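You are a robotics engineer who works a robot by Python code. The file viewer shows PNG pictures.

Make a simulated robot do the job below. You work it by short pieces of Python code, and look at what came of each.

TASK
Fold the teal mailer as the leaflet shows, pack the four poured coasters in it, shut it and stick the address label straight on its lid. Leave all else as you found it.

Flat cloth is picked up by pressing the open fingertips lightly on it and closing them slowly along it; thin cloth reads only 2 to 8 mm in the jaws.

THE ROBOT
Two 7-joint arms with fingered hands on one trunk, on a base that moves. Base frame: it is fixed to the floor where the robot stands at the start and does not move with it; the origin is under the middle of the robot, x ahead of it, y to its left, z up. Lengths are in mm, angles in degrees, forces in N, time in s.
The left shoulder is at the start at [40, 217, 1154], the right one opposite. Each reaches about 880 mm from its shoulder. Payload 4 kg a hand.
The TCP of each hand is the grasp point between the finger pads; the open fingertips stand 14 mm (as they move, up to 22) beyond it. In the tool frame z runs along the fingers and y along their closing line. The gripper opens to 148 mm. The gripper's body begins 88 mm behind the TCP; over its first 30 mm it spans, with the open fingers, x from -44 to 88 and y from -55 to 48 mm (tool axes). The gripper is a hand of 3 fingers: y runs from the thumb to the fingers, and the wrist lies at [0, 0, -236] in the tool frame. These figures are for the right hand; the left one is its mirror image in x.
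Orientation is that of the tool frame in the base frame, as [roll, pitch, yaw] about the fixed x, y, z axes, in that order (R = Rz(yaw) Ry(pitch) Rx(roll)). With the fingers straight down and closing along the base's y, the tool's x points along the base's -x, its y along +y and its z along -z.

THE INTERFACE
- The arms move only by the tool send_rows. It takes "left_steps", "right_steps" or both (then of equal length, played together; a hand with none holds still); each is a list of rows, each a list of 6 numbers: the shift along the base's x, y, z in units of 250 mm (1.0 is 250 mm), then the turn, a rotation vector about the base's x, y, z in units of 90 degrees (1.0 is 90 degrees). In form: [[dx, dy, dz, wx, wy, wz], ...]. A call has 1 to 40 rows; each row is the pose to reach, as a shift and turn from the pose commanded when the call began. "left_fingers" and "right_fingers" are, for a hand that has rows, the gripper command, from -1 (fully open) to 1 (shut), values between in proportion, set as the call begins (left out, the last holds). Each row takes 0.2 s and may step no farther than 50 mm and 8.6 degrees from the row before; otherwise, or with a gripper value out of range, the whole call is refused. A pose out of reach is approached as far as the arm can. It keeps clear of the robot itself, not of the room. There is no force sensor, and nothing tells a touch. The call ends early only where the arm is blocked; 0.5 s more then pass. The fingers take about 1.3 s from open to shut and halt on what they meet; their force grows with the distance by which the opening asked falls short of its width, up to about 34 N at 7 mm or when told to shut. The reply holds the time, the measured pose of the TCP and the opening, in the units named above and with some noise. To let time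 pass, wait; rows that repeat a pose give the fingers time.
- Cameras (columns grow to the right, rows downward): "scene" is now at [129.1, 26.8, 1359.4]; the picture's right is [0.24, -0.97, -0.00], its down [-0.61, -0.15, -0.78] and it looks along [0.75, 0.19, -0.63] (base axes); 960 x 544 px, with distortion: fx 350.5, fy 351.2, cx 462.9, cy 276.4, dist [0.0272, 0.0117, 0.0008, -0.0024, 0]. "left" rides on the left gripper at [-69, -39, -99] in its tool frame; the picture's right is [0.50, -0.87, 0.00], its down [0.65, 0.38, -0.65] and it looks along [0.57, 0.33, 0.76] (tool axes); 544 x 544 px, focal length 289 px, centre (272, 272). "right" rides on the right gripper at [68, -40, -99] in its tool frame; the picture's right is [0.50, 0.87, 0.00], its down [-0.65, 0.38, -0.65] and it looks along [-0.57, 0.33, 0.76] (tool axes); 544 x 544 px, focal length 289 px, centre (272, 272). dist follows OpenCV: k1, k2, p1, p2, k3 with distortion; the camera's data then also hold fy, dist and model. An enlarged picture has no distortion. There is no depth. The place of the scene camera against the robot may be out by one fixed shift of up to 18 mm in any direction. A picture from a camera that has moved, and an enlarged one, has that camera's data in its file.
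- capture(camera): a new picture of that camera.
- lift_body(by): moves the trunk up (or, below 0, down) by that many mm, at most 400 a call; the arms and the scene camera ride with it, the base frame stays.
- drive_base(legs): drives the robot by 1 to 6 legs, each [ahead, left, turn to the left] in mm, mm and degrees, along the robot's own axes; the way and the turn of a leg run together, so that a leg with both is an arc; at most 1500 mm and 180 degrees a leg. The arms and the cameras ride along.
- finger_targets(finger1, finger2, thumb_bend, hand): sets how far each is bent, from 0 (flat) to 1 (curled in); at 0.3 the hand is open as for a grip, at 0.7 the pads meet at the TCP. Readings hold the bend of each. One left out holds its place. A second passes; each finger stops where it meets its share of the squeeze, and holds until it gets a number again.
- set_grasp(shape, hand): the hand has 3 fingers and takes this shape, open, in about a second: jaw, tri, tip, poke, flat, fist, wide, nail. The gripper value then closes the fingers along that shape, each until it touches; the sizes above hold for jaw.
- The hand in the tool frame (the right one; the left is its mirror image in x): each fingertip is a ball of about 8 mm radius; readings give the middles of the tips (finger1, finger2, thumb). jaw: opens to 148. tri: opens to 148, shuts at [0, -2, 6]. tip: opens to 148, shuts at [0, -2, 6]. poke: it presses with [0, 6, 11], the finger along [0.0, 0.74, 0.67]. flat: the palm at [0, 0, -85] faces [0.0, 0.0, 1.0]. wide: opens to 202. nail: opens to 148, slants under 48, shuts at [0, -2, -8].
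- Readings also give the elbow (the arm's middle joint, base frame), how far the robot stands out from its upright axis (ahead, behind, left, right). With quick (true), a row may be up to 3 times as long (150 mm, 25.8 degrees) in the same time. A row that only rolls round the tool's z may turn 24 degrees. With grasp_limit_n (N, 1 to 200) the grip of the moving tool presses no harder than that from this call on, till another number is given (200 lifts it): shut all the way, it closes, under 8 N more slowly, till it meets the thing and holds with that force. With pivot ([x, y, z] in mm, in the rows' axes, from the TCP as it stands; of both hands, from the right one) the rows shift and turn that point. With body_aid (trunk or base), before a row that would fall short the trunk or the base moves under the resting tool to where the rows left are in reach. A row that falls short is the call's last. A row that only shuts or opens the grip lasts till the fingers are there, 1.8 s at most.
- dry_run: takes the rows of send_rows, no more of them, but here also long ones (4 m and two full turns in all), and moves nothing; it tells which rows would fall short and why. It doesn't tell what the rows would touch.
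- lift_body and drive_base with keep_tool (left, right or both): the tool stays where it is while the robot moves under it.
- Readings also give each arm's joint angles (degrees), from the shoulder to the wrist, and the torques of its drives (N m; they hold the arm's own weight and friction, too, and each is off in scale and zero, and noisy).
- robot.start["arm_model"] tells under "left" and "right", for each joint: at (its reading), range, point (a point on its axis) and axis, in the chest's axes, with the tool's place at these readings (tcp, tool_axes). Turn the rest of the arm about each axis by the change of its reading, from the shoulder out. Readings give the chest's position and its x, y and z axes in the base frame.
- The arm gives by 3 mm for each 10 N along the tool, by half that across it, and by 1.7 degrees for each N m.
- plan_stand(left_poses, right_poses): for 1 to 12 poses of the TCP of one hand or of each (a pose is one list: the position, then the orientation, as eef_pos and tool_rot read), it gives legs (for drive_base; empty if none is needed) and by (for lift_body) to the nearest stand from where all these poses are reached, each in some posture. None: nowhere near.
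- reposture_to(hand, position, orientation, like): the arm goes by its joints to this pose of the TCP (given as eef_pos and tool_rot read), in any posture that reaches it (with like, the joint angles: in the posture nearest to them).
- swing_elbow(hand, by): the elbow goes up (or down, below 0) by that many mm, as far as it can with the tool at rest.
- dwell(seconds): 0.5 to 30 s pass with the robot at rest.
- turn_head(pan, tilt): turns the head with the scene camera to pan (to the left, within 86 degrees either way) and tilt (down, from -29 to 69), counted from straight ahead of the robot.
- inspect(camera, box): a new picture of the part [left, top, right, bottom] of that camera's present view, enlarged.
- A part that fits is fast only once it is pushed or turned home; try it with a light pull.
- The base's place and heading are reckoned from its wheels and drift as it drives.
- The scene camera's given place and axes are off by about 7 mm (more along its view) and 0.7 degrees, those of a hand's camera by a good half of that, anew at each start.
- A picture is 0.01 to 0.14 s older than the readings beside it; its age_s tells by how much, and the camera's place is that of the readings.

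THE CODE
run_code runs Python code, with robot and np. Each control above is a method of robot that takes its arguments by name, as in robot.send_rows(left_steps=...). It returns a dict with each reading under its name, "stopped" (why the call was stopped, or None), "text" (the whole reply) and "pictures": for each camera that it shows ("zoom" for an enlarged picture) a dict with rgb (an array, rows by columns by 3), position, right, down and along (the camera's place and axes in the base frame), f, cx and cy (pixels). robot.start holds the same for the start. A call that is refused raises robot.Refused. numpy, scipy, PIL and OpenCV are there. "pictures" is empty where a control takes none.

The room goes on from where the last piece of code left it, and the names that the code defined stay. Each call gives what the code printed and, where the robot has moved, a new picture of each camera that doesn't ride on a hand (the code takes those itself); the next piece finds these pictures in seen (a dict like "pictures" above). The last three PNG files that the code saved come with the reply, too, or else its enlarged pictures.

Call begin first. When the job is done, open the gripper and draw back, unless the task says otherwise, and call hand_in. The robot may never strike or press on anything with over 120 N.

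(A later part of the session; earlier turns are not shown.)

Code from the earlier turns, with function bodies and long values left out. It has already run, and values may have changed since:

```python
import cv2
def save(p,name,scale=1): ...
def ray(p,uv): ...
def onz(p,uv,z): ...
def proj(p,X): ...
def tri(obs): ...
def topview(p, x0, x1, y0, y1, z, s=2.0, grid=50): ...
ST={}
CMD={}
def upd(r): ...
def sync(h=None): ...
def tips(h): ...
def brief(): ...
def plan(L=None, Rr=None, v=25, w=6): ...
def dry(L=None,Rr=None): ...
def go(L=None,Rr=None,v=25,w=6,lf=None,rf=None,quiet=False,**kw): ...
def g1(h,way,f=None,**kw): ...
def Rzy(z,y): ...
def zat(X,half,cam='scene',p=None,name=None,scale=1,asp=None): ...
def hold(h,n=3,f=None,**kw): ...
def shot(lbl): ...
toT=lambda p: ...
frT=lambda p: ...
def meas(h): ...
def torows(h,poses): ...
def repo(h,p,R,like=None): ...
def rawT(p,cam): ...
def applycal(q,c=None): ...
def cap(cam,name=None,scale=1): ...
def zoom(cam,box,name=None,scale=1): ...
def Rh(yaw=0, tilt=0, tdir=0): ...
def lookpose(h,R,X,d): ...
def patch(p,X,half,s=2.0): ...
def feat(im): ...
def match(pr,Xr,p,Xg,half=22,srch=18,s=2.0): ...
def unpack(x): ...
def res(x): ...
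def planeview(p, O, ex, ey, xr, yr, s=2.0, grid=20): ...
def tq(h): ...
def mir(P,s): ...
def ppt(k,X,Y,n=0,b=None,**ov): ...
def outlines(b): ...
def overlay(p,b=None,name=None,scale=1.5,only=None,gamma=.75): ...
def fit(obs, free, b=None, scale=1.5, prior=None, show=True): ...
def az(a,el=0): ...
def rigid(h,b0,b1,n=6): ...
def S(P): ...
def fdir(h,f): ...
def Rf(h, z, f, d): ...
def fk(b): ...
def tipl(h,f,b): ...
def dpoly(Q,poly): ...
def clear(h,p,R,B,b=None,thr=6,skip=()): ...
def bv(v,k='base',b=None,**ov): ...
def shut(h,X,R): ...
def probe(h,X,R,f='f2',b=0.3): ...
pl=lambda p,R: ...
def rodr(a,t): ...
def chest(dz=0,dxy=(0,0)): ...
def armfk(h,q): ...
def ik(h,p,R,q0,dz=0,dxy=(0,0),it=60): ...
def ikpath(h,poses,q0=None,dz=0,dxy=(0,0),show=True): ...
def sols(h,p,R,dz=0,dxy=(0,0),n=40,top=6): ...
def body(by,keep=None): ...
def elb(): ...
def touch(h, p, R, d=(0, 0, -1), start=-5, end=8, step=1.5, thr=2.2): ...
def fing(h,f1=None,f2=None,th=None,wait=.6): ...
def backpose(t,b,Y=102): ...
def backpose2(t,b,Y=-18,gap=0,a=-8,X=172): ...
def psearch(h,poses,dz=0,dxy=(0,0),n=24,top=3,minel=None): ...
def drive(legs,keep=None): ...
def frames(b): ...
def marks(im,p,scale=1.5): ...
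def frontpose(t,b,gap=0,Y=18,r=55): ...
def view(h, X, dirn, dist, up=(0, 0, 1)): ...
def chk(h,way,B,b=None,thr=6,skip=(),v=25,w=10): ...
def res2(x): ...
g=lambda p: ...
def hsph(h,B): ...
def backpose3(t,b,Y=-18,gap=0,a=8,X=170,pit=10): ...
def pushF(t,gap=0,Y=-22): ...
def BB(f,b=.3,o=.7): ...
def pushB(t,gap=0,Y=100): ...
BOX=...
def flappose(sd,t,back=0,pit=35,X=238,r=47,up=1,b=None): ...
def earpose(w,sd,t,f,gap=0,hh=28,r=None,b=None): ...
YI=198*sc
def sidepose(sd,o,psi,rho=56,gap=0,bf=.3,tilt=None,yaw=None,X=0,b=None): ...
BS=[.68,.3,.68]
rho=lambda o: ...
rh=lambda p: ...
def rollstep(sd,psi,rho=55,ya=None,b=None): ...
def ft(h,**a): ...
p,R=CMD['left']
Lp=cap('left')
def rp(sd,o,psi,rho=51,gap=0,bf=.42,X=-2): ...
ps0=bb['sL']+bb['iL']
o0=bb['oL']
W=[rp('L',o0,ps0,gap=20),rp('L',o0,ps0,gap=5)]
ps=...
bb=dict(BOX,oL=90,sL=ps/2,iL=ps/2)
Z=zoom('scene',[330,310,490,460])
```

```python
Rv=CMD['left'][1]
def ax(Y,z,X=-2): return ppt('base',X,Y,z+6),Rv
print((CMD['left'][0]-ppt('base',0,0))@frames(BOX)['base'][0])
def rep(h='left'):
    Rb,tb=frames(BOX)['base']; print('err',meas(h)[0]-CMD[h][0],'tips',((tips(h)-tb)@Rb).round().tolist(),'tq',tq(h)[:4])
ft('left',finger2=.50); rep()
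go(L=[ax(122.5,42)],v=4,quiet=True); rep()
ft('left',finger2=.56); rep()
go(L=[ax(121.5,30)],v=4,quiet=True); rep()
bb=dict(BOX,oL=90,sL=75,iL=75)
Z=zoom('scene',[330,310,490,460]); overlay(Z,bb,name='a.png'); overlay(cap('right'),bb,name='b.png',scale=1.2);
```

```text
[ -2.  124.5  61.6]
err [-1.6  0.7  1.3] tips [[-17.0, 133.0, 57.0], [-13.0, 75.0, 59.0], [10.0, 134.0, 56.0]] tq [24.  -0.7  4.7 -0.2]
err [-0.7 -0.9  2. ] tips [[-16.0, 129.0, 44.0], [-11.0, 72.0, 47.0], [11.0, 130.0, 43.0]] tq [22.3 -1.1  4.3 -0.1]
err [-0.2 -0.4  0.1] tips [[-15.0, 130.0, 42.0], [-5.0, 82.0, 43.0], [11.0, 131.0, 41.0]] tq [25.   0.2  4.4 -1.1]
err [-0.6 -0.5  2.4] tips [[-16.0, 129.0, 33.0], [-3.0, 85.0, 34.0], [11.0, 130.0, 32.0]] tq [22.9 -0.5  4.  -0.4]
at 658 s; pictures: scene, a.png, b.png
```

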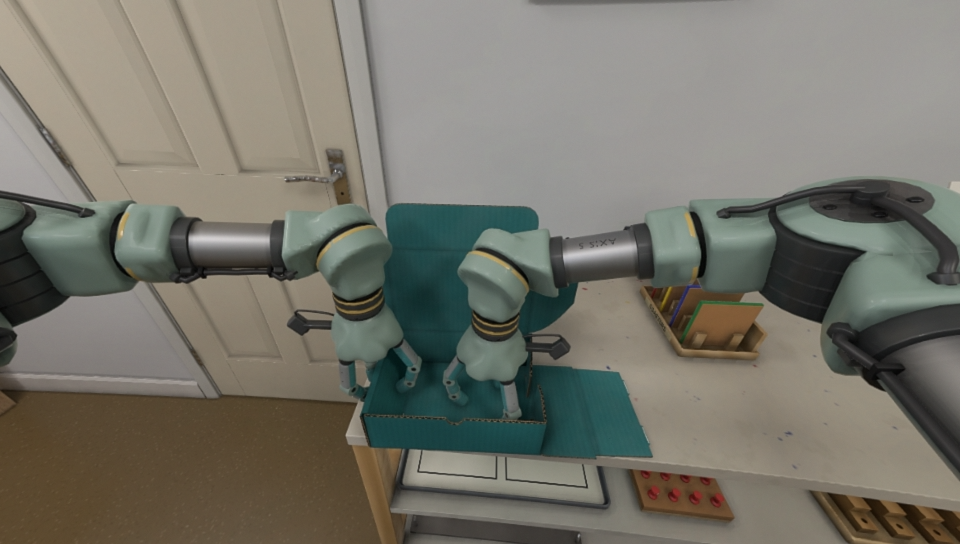

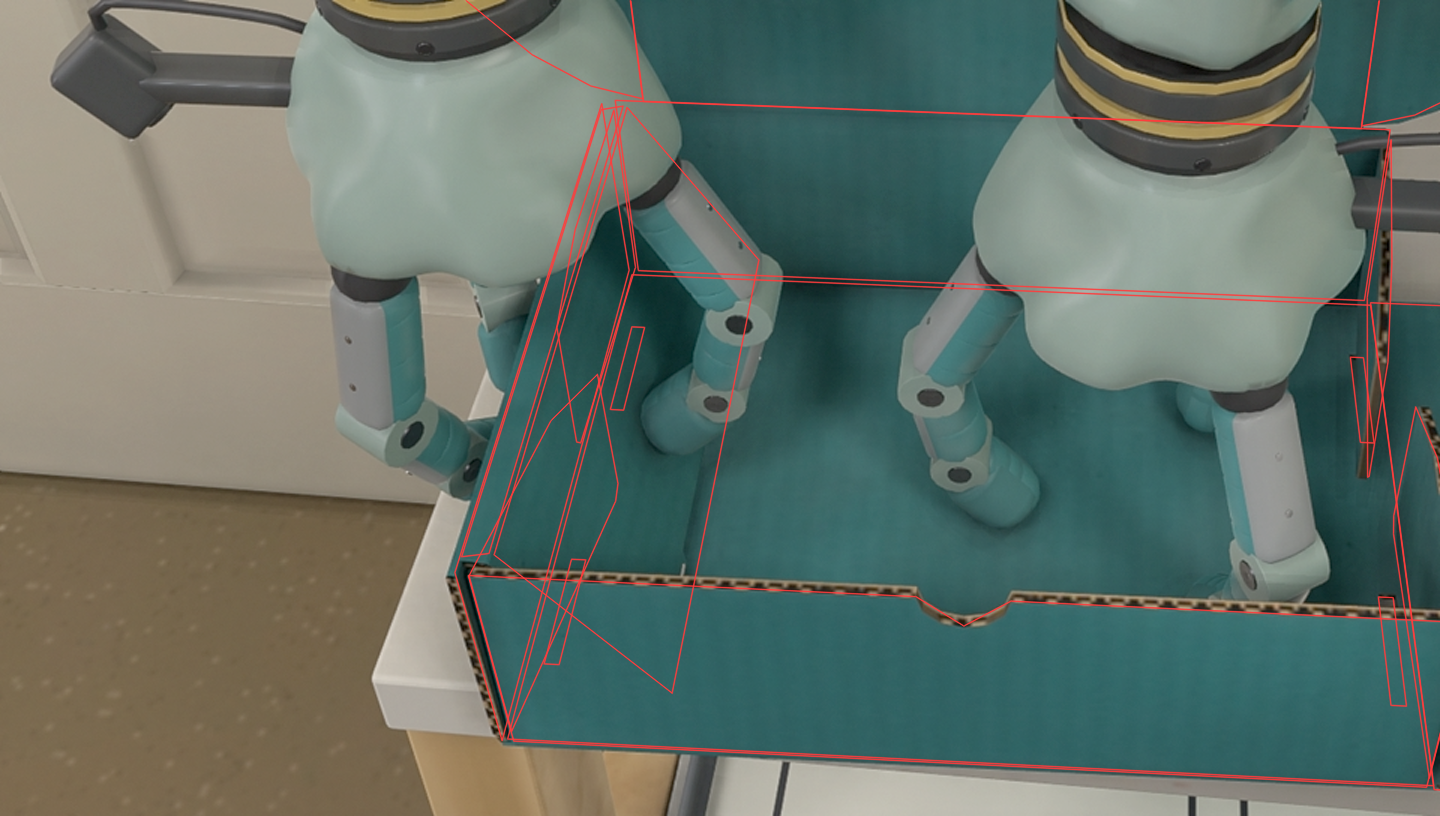

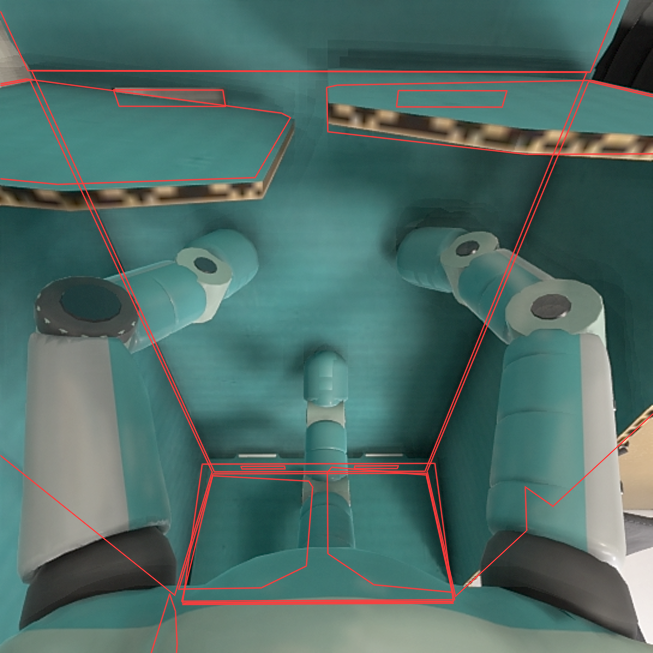

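```python
ims=[]
def tabs(cam='right',box=[150,350,390,470]):
    z=zoom(cam,box); im=z['rgb']; im=(255*(im/255.)**.65).astype(np.uint8); H=im.shape[0]; ims.append(cv2.resize(im[H//5:H*4//5],None,fx=1.7,fy=1.7,interpolation=cv2.INTER_CUBIC))
tabs()
ft('left',finger2=.62); rep()
go(L=[ax(121.5,23)],v=4,quiet=True); rep(); tabs()
ft('left',finger2=.72); upd(robot.dwell(seconds=1)); rep(); tabs()
save(np.vstack(ims),'a.png')
Z=zoom('scene',[330,330,450,460],'b.png')
```

```text
err [-0.7 -1.3  1.1] tips [[-16.0, 128.0, 31.0], [-3.0, 90.0, 29.0], [11.0, 129.0, 30.0]] tq [22.1  0.9  4.1 -0.1]
err [-0.1 -2.2  3.3] tips [[-15.0, 127.0, 26.0], [-2.0, 89.0, 25.0], [12.0, 128.0, 25.0]] tq [20.4  1.4  2.9  0.1]
err [-0.5 -2.8  5. ] tips [[-16.0, 126.0, 28.0], [-3.0, 88.0, 23.0], [10.0, 127.0, 26.0]] tq [19.9  1.3  2.4 -0.5]
at 662 s; pictures: scene, a.png, b.png
```

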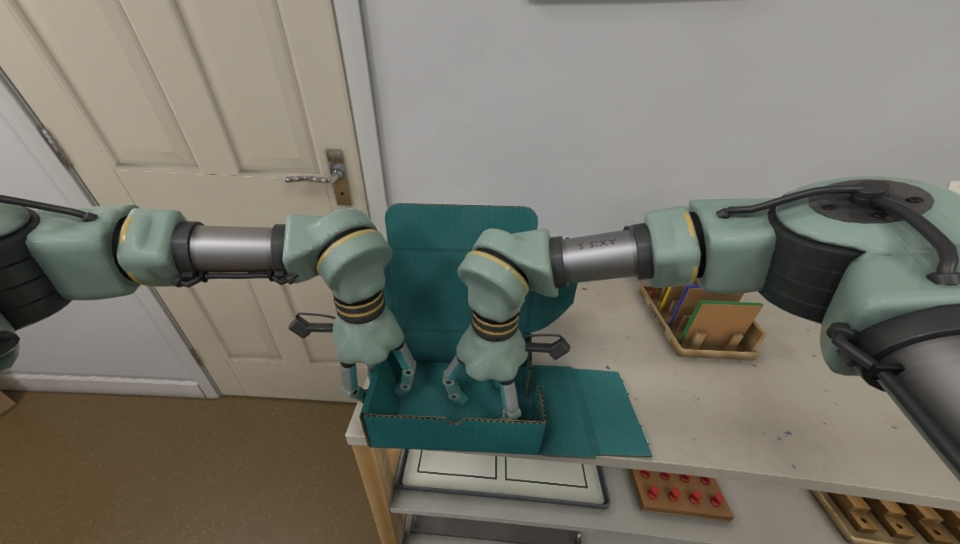

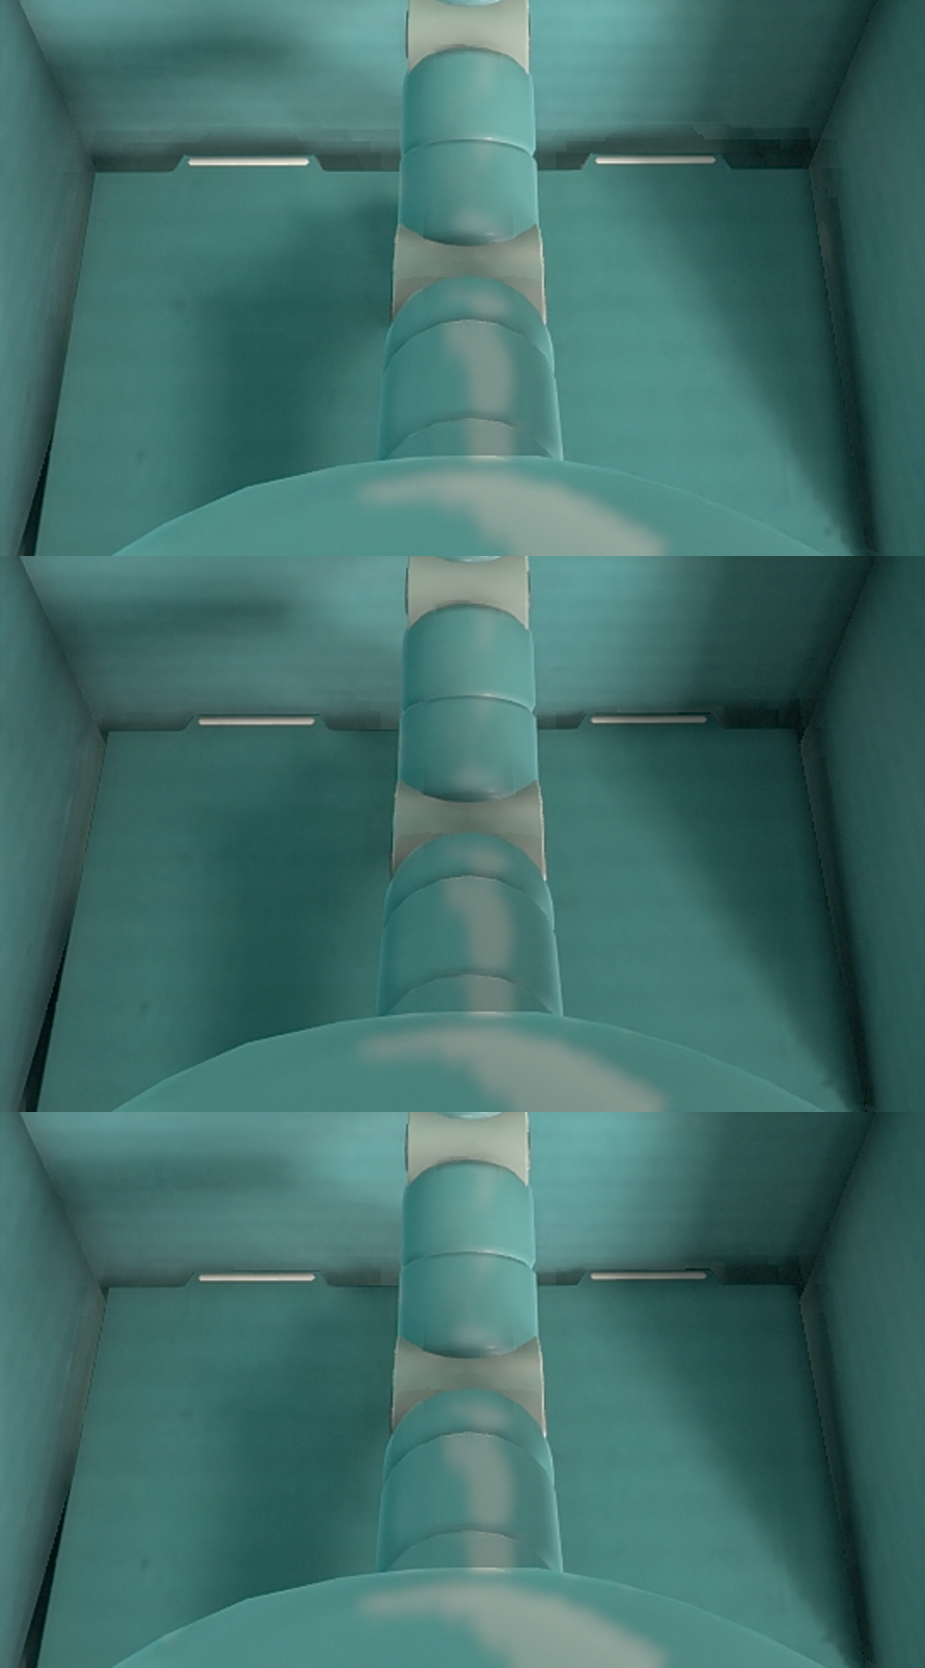

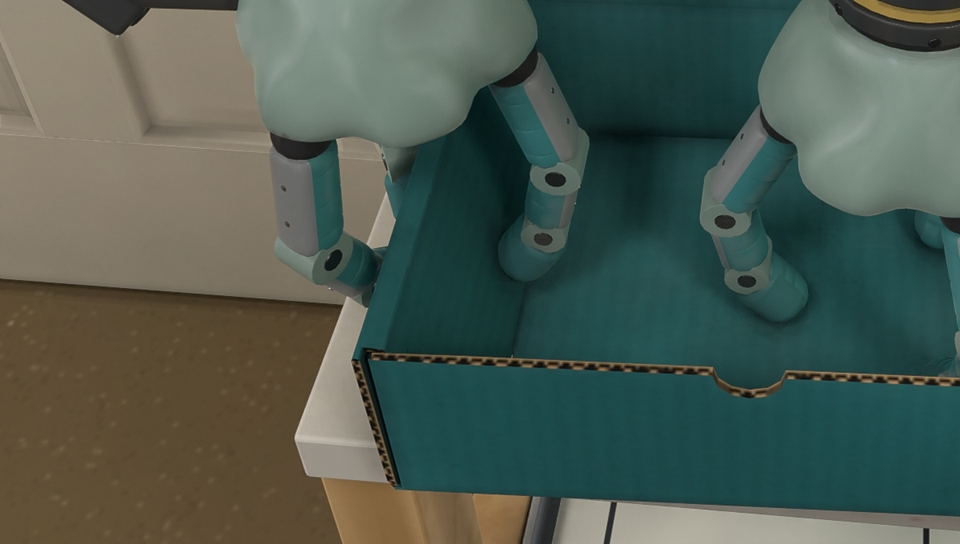

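```python
ims=[]
for z in(27,30,33):
    go(L=[ax(121.5,z)]*3,v=2,quiet=True); rep(); tabs(box=[190,380,370,450])
save(np.vstack([i[60:-120] for i in ims]),'a.png')
Z=zoom('scene',[340,370,420,460],'b.png')
```

```text
err [-0.5 -2.   1.7] tips [[-16.0, 127.0, 29.0], [-4.0, 88.0, 22.0], [11.0, 127.0, 28.0]] tq [23.7  1.   3.4 -0.1]
err [-0.6 -1.7  2.7] tips [[-16.0, 127.0, 33.0], [-3.0, 89.0, 24.0], [11.0, 127.0, 32.0]] tq [23.4  1.7  3.6 -0.4]
err [-1.7 -3.   0.7] tips [[-17.0, 126.0, 34.0], [-4.0, 88.0, 25.0], [9.0, 126.0, 33.0]] tq [24.5  0.9  4.  -0.6]
at 664 s; pictures: scene, a.png, b.png
```

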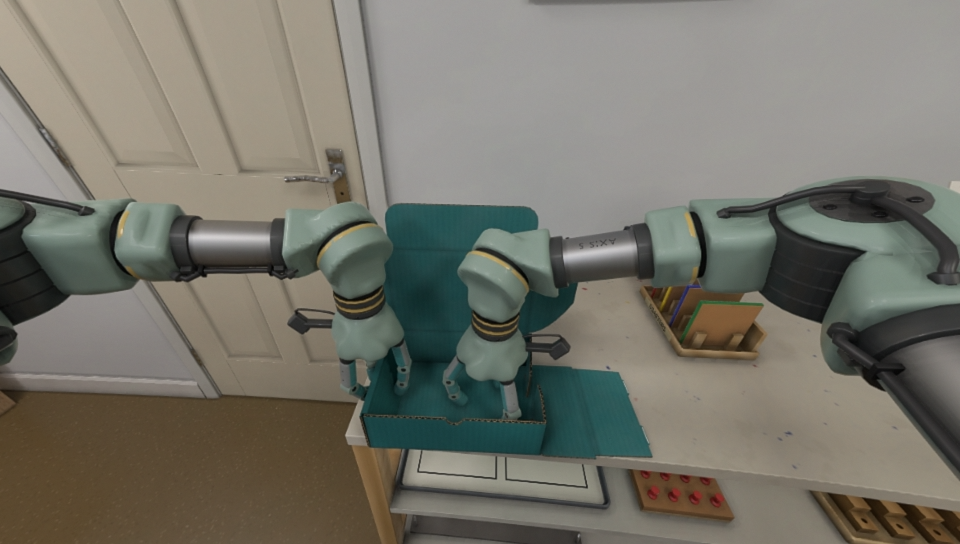

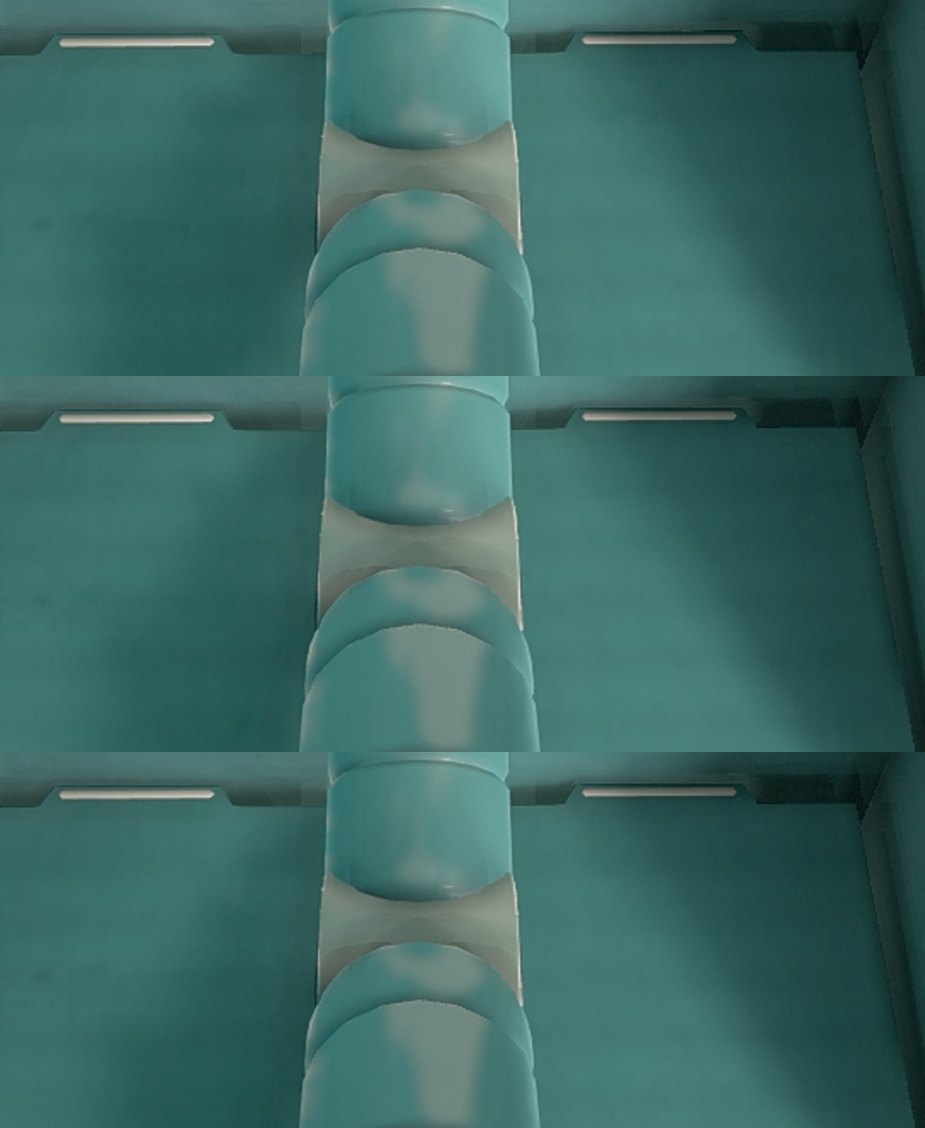

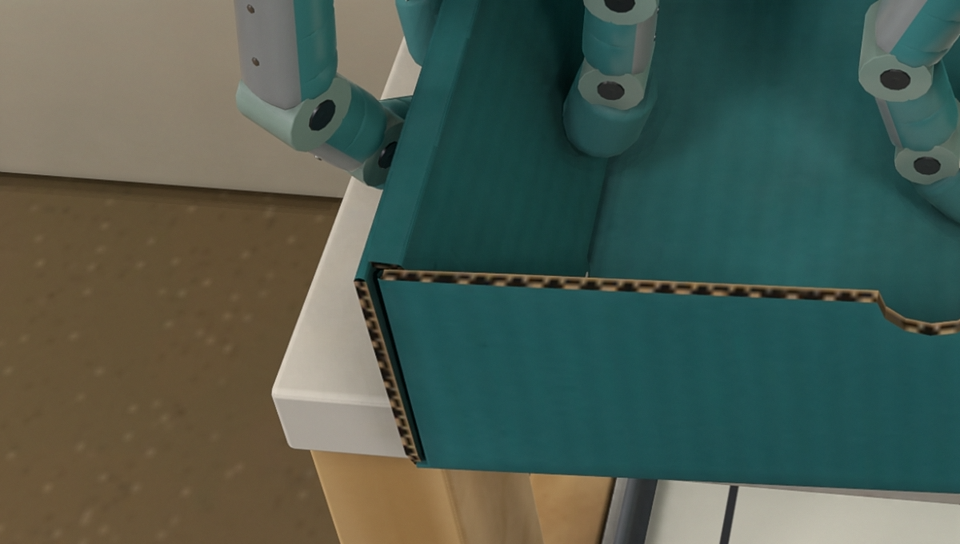

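```python
ims=[]
go(L=[ax(117,29)]*2,v=2,quiet=True); rep()
hold('left',6,f=1,grasp_limit_n=200); rep(); print(ST['left_finger_gap']); tabs(box=[190,380,370,450])
hold('left',5); rep(); print(ST['left_finger_gap']); tabs(box=[190,380,370,450])
save(np.vstack([i[60:-120] for i in ims]),'a.png')
Z=zoom('scene',[335,350,435,460],'b.png')
```

```text
err [-0.5  0.6  5.3] tips [[-16.0, 125.0, 36.0], [-2.0, 89.0, 24.0], [11.0, 126.0, 34.0]] tq [19.3 -0.2  3.4  0.2]
err [0.5 1.5 2.5] tips [[-5.0, 123.0, 37.0], [-3.0, 105.0, 27.0], [4.0, 122.0, 32.0]] tq [21.8 -1.3  4.8  1.5]
1.4
err [0.4 1.5 2.4] tips [[-6.0, 123.0, 37.0], [-3.0, 105.0, 27.0], [4.0, 122.0, 32.0]] tq [22.5 -1.5  4.7  1.5]
1.4
at 669 s; pictures: scene, a.png, b.png
```

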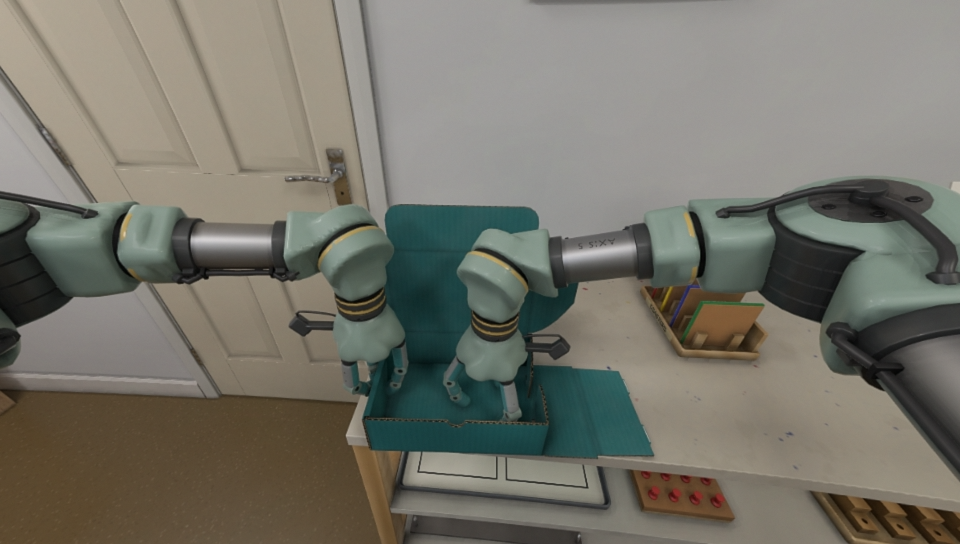

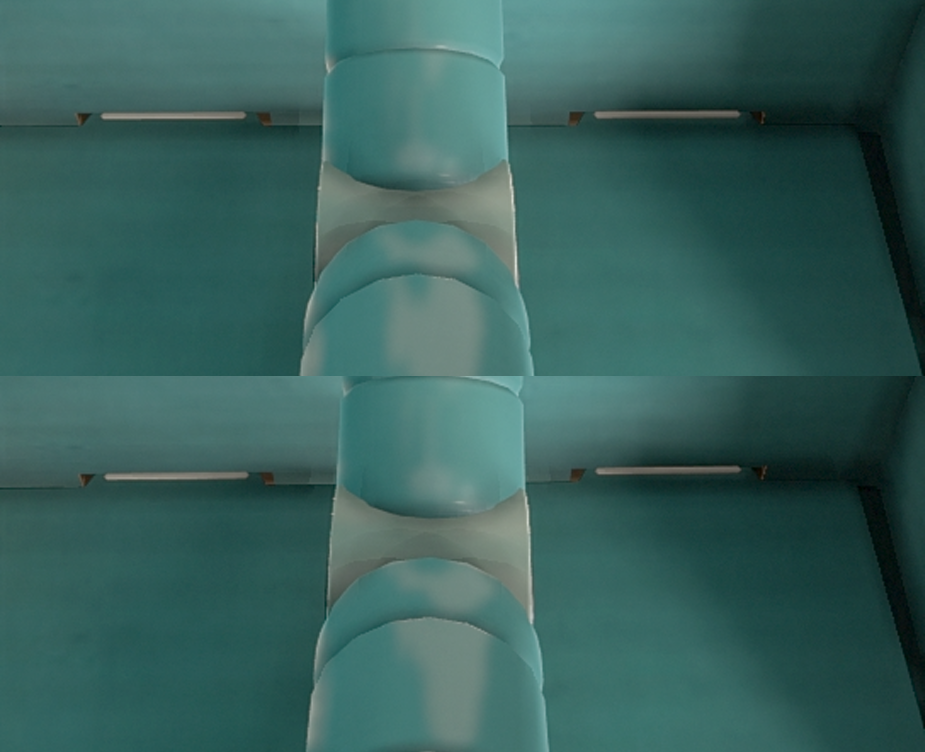

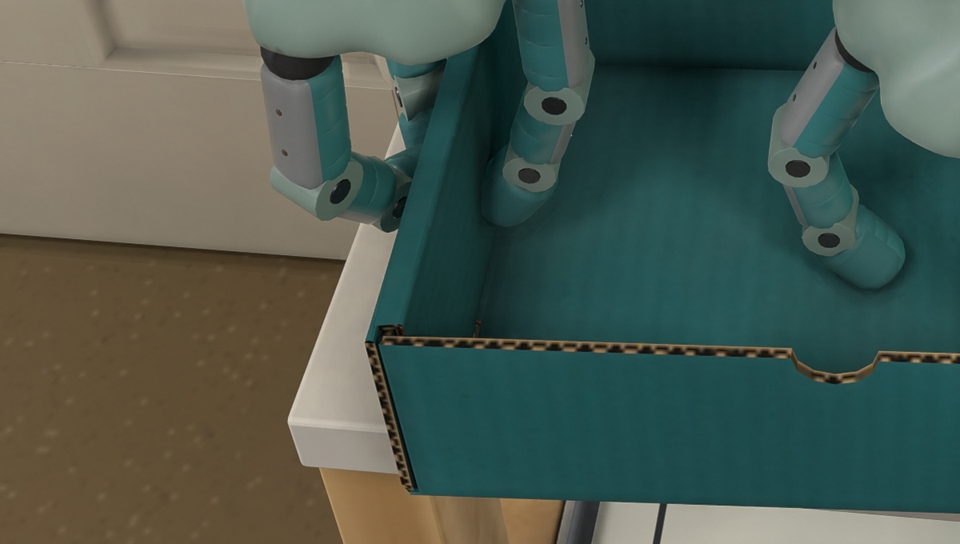

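```python
ims=[]
go(L=[ax(116,30)]*2,v=2,quiet=True)
hold('left',5,f=0.4); rep(); upd(robot.dwell(seconds=1)); tabs(box=[190,380,370,450])
go(L=[ax(116,120)],v=12,quiet=True); upd(robot.dwell(seconds=2)); tabs(box=[190,380,370,450])
save(np.vstack([i[60:-120] for i in ims]),'a.png')
BOX.update(oL=90,sL=90,iL=90,eFL=90,eBL=90)
Z=zoom('scene',[330,250,700,480]); overlay(Z,name='b.png');
```

```text
err [-2.   1.3 -0.4] tips [[-30.0, 133.0, 29.0], [-4.0, 86.0, 29.0], [21.0, 132.0, 30.0]] tq [24.9 -0.6  5.2  0.2]
at 676 s; pictures: scene, a.png, b.png
```

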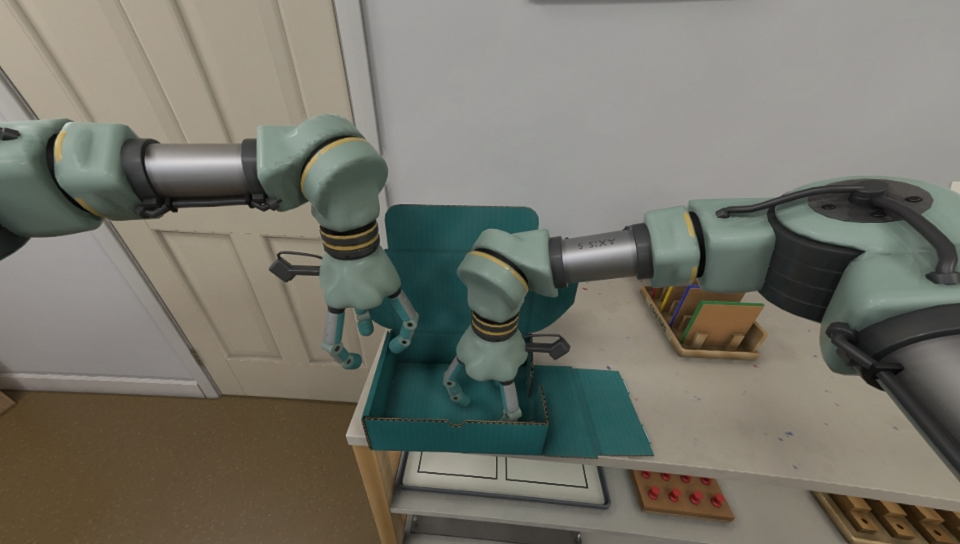

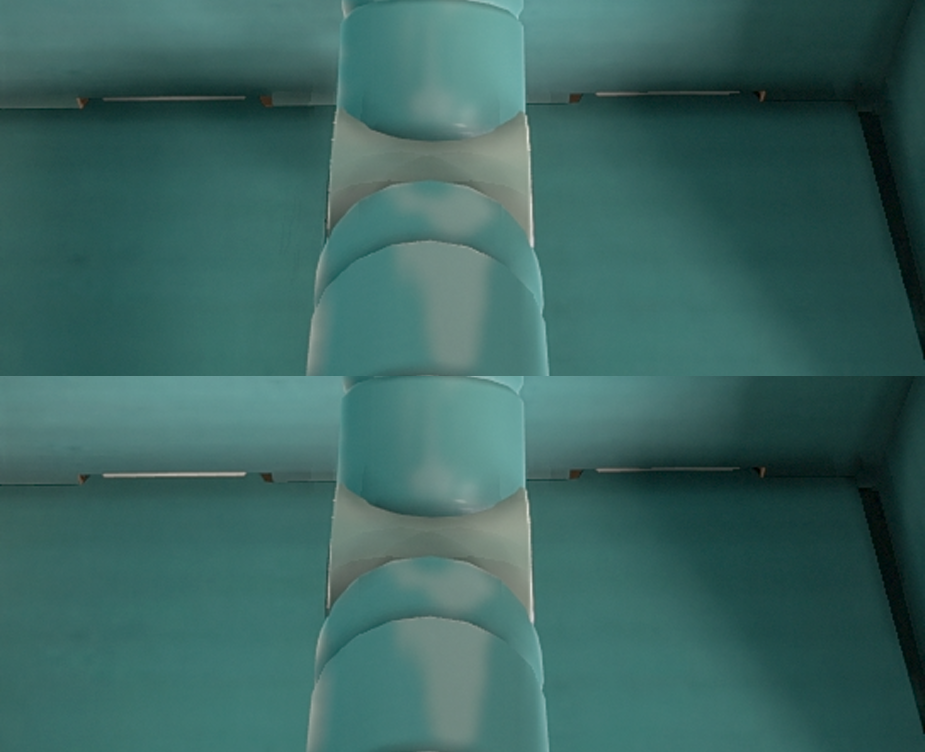

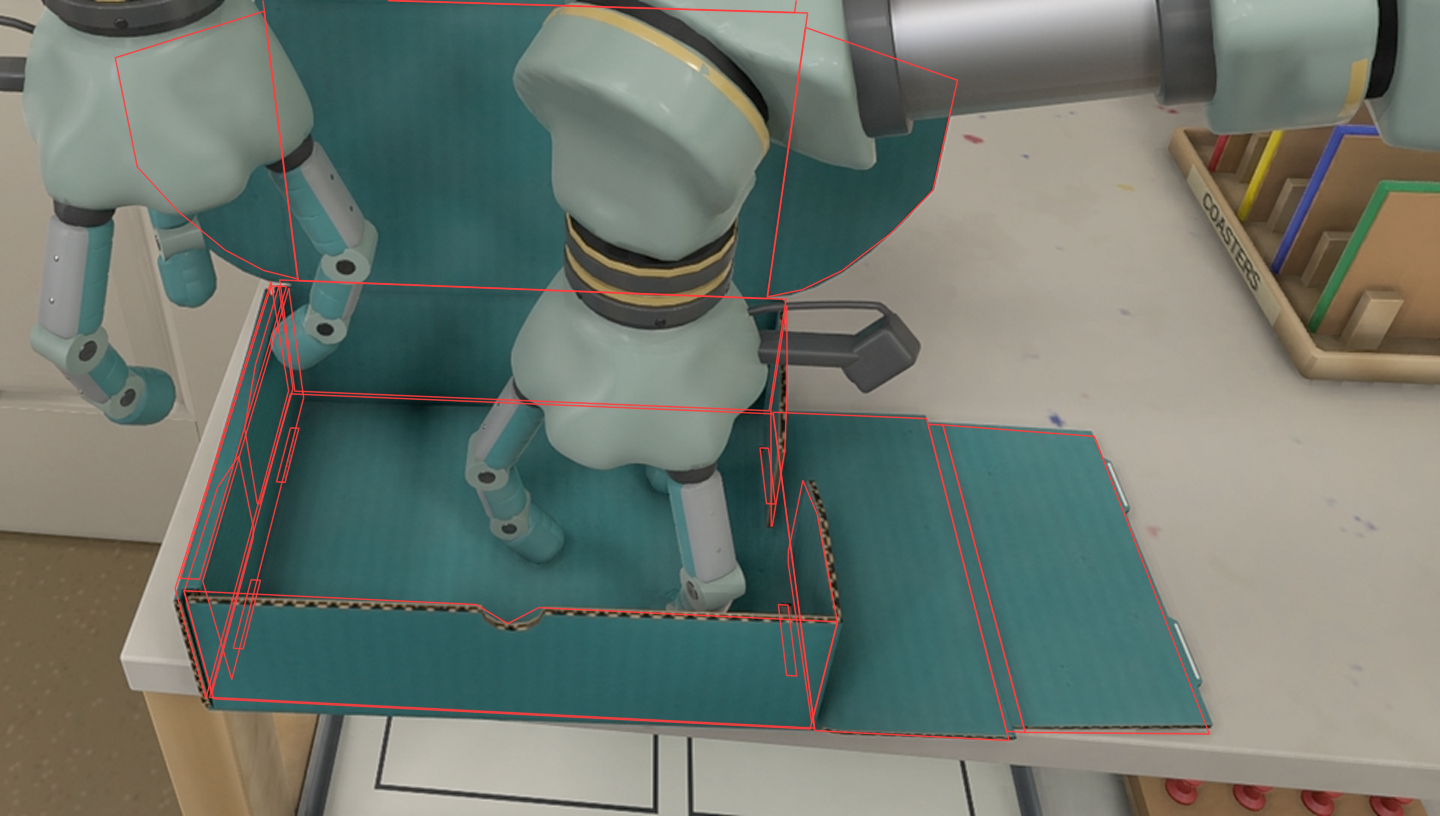

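```python
BOX=fit(S([(Z,'iR',-71,-268.5,1212,724),(Z,'iR',71,-268.5,1093,431),(Z,'oL',-77.5,191,177,599),(Z,'oL',-77.5,118,208,706),(Z,'F',-149,-115.5,839,618),(Z,'F',-149,115.5,187,599),(Z,'oR',-77.5,-191,1014,737),(Z,'B',148,-115.5,785,298)]),['x','y','yaw','F','B'])
Rv=Rf('left',[0,0,-1],'f2',bv([0,-1,0]))
go(L=[ax(116.5,100,0),ax(116.5,45,0)],v=12,quiet=True); hold('left',5,f=1,grasp_limit_n=25); rep()
go(Rr=[(CMD['right'][0]+[0,0,25],None),(CMD['right'][0]+[0,0,100],None),([440,-200,1030],None)],v=20,quiet=True)
go(L=rigid('left',(BOX['x'],BOX['y'],BOX['yaw']),(513,62,-6),5),v=5,w=2)
BOX.update(x=513,y=62,yaw=-6)
Z=zoom('scene',[300,250,700,500]); overlay(Z,name='a.png');
```

```text
{'x': 521.3, 'y': 64.1, 'yaw': 2.6, 'F': 90.7, 'B': 86.9} res [2 2 1 1 4 1 1 1]
err [ 0.5  2.5 -0.8] tips [[-3.0, 124.0, 49.0], [-0.0, 105.0, 46.0], [7.0, 123.0, 45.0]] tq [25.  -1.9  6.1  1.4]
L [523.6 178.6 915. ] err [-1.5  0.7  1. ] 0.4deg gap 8.9 J [  99   35 -101  108 -115   99   65]
R [ 439.3 -200.1 1028.8] err [-0.7 -0.1 -1.2] 0.2deg gap 50.1 J [ 125   50 -110  123  -99  102   65]
at 688 s; pictures: scene, a.png
```

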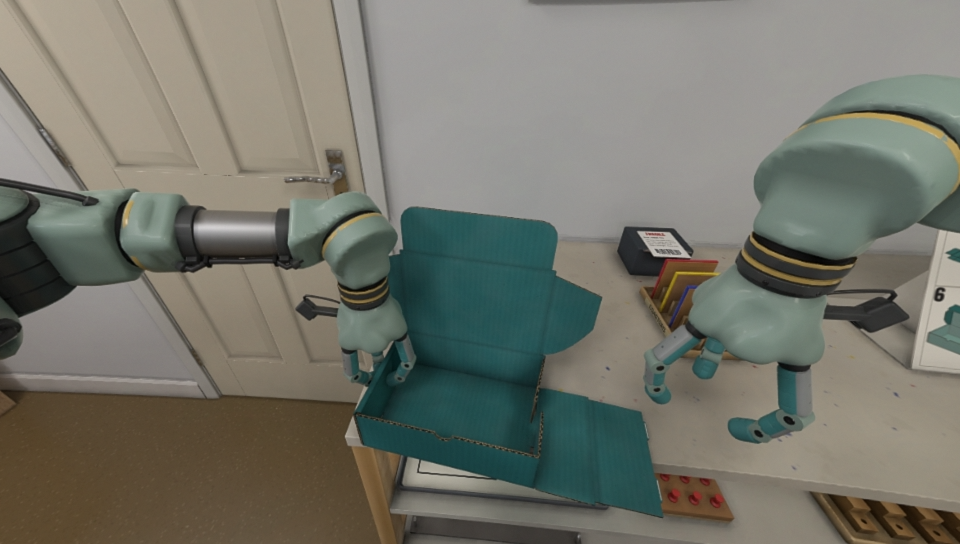

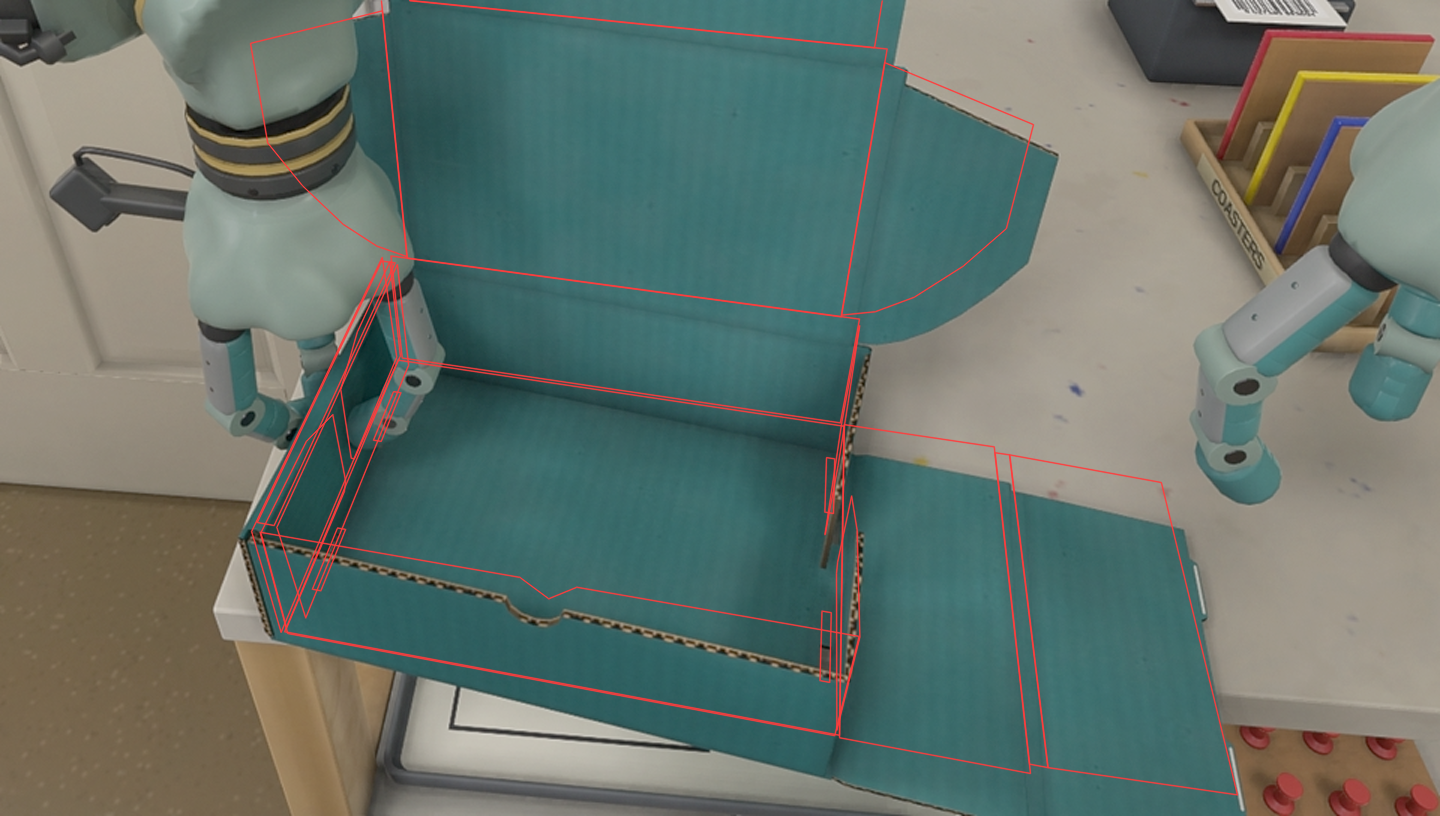

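```python
BOX=fit(S([(Z,'iR',71,-268.5,1184,529),(Z,'oL',-77.5,191,242,540),(Z,'oL',-77.5,118,270,634),(Z,'F',-149,-115.5,848,679),(Z,'base',-76.5,-117.5,834,778),(Z,'oR',77.5,-191,1005,481),(Z,'B',148,-115.5,868,348),(Z,'dR',267,-170,1057,155),(Z,'lid',295.5,-107,907,68)]),['x','y','yaw','F','B','lid'])
hold('left',4,f=0.4,grasp_limit_n=200)
RL3=Rf('left',[0,0,-1],'f2',bv([0,-1,0])); PL3=(ppt('base',-4,42,1.4+8+6),RL3)
go(L=[(CMD['left'][0]+[0,0,65],None)],v=15,quiet=True); fing('left',.54,.54,.54)
WL=[(PL3[0]+[0,0,100],RL3),(PL3[0]+[0,0,15],RL3)]
print(chk('left',WL,[.54]*3,thr=3)); go(L=WL,v=20,quiet=True)
go(L=[(PL3[0]+[0,0,-7],RL3)]+[(None,None)]*2,v=5,quiet=True); rep()
def liftR(o,gap=0,X=-45):
    yaw=np.interp(o,[0,45,90],[55,50,25]); rho_=np.interp(o,[0,90],[58,52])
    ov=dict(oR=o); n=bv([0,0,1],'iR',**ov)
    zd=bv(az(90-yaw,-np.interp(o,[0,30,60,90],[-3,10,25,40])))
    R=Rf('right',zd,'f2',n+[0,0,.25]); return probe('right',ppt('iR',X,-(YI+rho_),-9.4-gap,**ov),R)
for o in(0,10,20,30,40,50,60,75,90):
    p,R=liftR(o); print(o,p,np.round(p+R.apply([0,0,-236])),clear('right',p,R,BS,dict(BOX,oR=o),thr=8))
o=psearch('right',[([350,-260,900],liftR(0)[1])]+[liftR(o) for o in(0,20,40,60,90)]+[sidepose('R',60,0),sidepose('R',90,45),sidepose('R',90,100)],top=4)
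```

```text
{'x': 502.9, 'y': 61.5, 'yaw': -9.2, 'F': 90.5, 'B': 87.8, 'lid': -2.1} res [1 3 4 2 4 5 4 3 4]
left [[-32.5, 19.3, 6.6], [32.0, 19.4, 5.4], [0.2, -36.2, 6.6]]
0
err [-0.1  1.5  6.9] tips [[-37.0, 63.0, 9.0], [-4.0, 7.0, 9.0], [27.0, 61.0, 9.0]] tq [18.9 -1.2  2.9 -0.2]
0 [ 415.9 -185.3  771.4] [ 204. -288.  759.] iR/f2m:7 iR/f2d:2 iR/f2T:1
10 [ 414.8 -195.5  796.4] [ 204. -302.  802.] iR/f2m:8 iR/f2d:2 iR/f2T:1
20 [ 414.7 -201.1  822.2] [ 207. -311.  846.] iR/f2d:2 iR/f2T:1
30 [ 415.8 -202.2  848. ] [ 213. -315.  889.] iR/f2d:3 iR/f2T:1
40 [ 417.4 -199.2  873. ] [ 220. -314.  934.] iR/f2d:3 iR/f2T:1
50 [ 421.2 -191.2  895.7] [ 236. -314.  976.] iR/f2d:4 iR/f2T:2
60 [ 427.  -178.1  914.4] [ 261. -313. 1014.] iR/f2d:5 iR/f2T:2
75 [ 435.4 -152.2  934.8] [ 301. -299. 1062.] iR/f2d:6 iR/f2T:2
90 [ 441.9 -122.1  945.5] [ 340. -272. 1097.] iR/f2d:7 iR/f2T:3
  m-20 [ -61   64    2  135 -105  -41  102] -> [  82   28  -72  113 -140  134   73] elbow [ -41 -515 1038] [ 419 -336 1109]
  m-20 [  -1  -17   77  135  142 -128  -75] -> [  81   28  -70  113  141 -138   -6] elbow [  90 -106  787] [ 419 -334 1101]
  m-20 [-56  44  14 135  17  19 -52] -> [  90   30  -82  113  134 -120  -17] elbow [-114 -445  976] [ 417 -344 1147]
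  m-20 [-54  38  17 135 -12  18 -22] -> [  93   30  -86  113  133 -116  -20] elbow [-128 -416  953] [ 416 -345 1161]
at 697 s; pictures: scene
```

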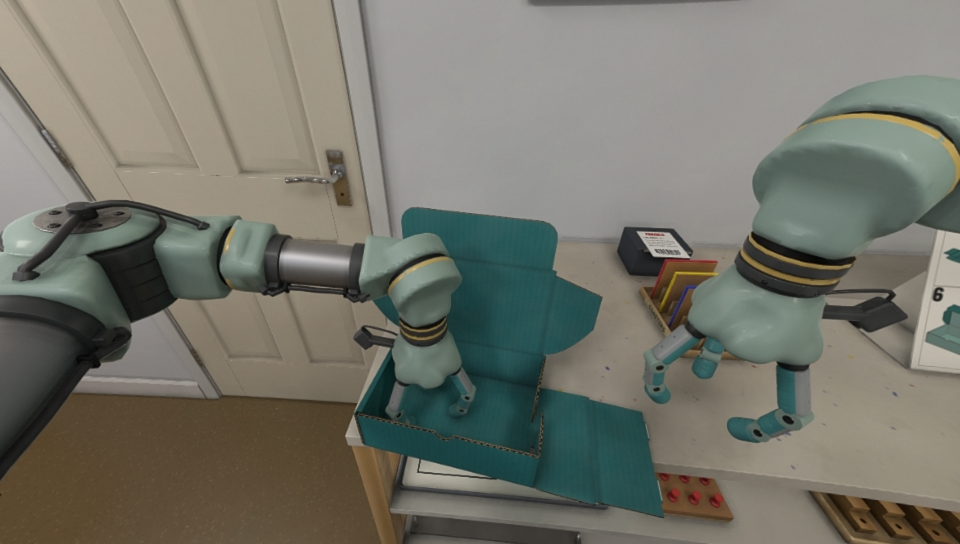

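```python
def liftR(o,gap=0,X=-48):
    yaw=np.interp(o,[0,45,90],[20,16,5]); rho_=np.interp(o,[0,90],[58,52])
    ov=dict(oR=o); n=bv([0,0,1],'iR',**ov)
    zd=bv(az(90-yaw,-np.interp(o,[0,30,60,90],[-3,14,34,55])))
    R=Rf('right',zd,'f2',n+[0,0,.25]); return probe('right',ppt('iR',X,-(YI+rho_),-9.4-gap,**ov),R)
for o in(0,10,20,30,40,50,60,75,90):
    p,R=liftR(o); print(o,p,np.round(p+R.apply([0,0,-236])),clear('right',p,R,BS,dict(BOX,oR=o),thr=10))
path=[([330,-260,900],liftR(0)[1])]+[liftR(o) for o in(0,20,40,60,90)]+[sidepose('R',60,0),sidepose('R',90,45),sidepose('R',90,100)]
o=psearch('right',path,top=4)
print(dry(Rr=[([400,-280,1000],liftR(45)[1])]+path))
```

```text
0 [ 413.7 -185.6  771.4] [ 299. -391.  759.] iR/f2d:2 iR/f2T:1
10 [ 413.3 -193.6  796.2] [ 301. -401.  807.] iR/f2d:2 iR/f2T:1
20 [ 413.6 -197.2  821.3] [ 306. -404.  855.] iR/f2d:3 iR/f2T:1
30 [ 414.6 -196.5  845.9] [ 312. -401.  903.] iR/f2d:3 iR/f2T:2
40 [ 415.5 -193.   869.8] [ 320. -392.  953.] iR/f2d:4 iR/f2T:2
50 [ 417.  -185.4  892. ] [ 332. -377. 1000.] iR/f2d:4 iR/f2T:2
60 [ 418.7 -174.3  911.8] [ 347. -356. 1044.] iR/f2d:5 iR/f2T:2
75 [ 421.7 -153.   936.8] [ 370. -313. 1102.] iR/f2d:6 iR/f2T:2
90 [ 425.  -127.4  954.8] [ 392. -259. 1148.] iR/f2d:6 iR/f2T:2
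  m9 [-19  92 -45 116  14  70 -70] -> [  95   30  -90  113 -120  111   86] elbow [ 101 -553 1127] [ 415 -346 1176]
  m9 [-48  55  19 116 -36  62 -11] -> [  87   29  -78  113 -133  125   78] elbow [ -44 -493  988] [ 418 -342 1132]
  m9 [-40  43  26 116 -56  72   4] -> [  85   29  -75  113 -136  129   76] elbow [ -61 -443  926] [ 419 -339 1122]
  m8 [ -23   21   42  116  156 -103 -100] -> [  82   28  -72  113  139 -134   -8] elbow [ -23 -334  826] [ 419 -336 1109]
every row is in reach
at 697 s; pictures: scene
```

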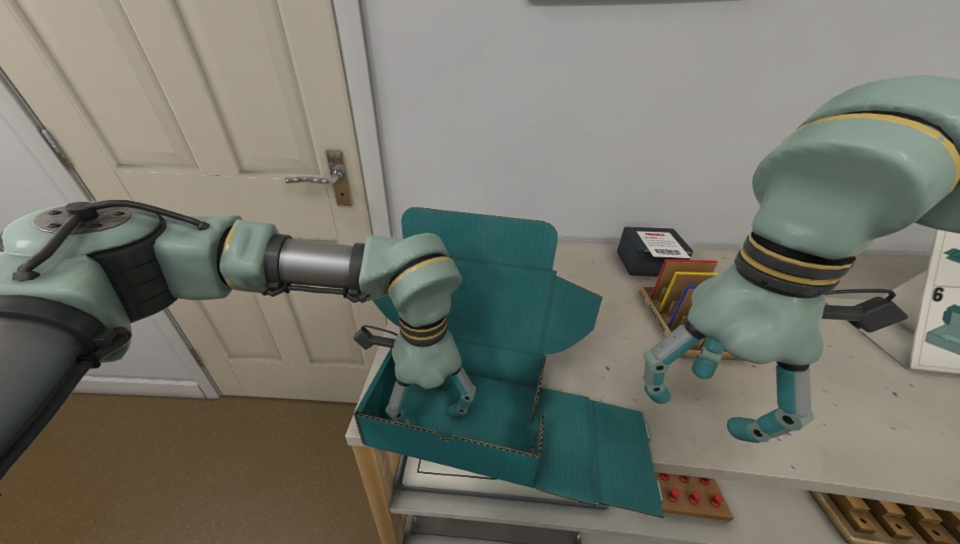

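```python
fing('right',.68,.3,.68)
p0,R0=liftR(0,gap=14)
WR=[([400,-290,1000],liftR(45)[1]),([370,-290,860],liftR(15)[1]),([385,-255,757],R0),(p0,R0)]
n=chk('right',WR,BS,thr=5); t=dry(Rr=WR+[liftR(o) for o in(0,20,40,60,90)]); print(n,t)
if n==0 and 'every' in t:
    go(Rr=WR,v=22,w=7); elb()
    go(Rr=[liftR(o) for o in range(0,46,5)],v=12)
    Z=zoom('scene',[430,300,760,520]); a=overlay(Z,dict(BOX,oR=41,sR=4,iR=4),scale=1)
    if np.linalg.norm(meas('right')[0]-CMD['right'][0])<6: go(Rr=[liftR(o) for o in range(50,91,5)],v=12); rep()
    Z=zoom('scene',[430,300,760,520]); b=overlay(Z,dict(BOX,oR=86,sR=4,iR=4),scale=1); save(np.vstack([a,b]),'a.png')
```

```text
right [[10.3, 5.3, 5.8], [-70.9, 41.7, 6.4], [0.4, -11.8, 5.6]]
0 every row is in reach
L [506.2 104.8 877.8] err [0.6 1.2 6.4] 0.5deg gap 47.6 J [  95   25 -102  107 -117   95   73]
R [ 413.1 -185.3  755.9] err [-0.6  0.3 -1.5] 0.3deg gap 5.2 J [  48   61 -120   93   28   73  -83]
elbows [ 434.1  368.6 1165.1] [ 226.8 -494.9  997.4]
L [506.2 104.8 877.8] err [0.6 1.2 6.4] 0.5deg gap 47.6 J [  95   25 -102  107 -117   95   73]
R [ 415.  -189.8  879.5] err [-1.2 -0.1 -1.7] 0.2deg gap 5.2 J [  96   84 -135  128   -8   16  -11]
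L [506.2 104.8 877.8] err [0.6 1.2 6.4] 0.5deg gap 47.3 J [  95   25 -102  107 -117   96   74]
R [ 425.2 -128.5  955.2] err [ 0.2 -1.1  0.4] 0.2deg gap 5.2 J [ 129   58 -138  136  -87   37   92]
err [0.6 1.2 6.4] tips [[-36.0, 63.0, 9.0], [-3.0, 7.0, 10.0], [27.0, 61.0, 9.0]] tq [18.1 -0.7  2.8  0.3]
at 712 s; pictures: scene, a.png
```

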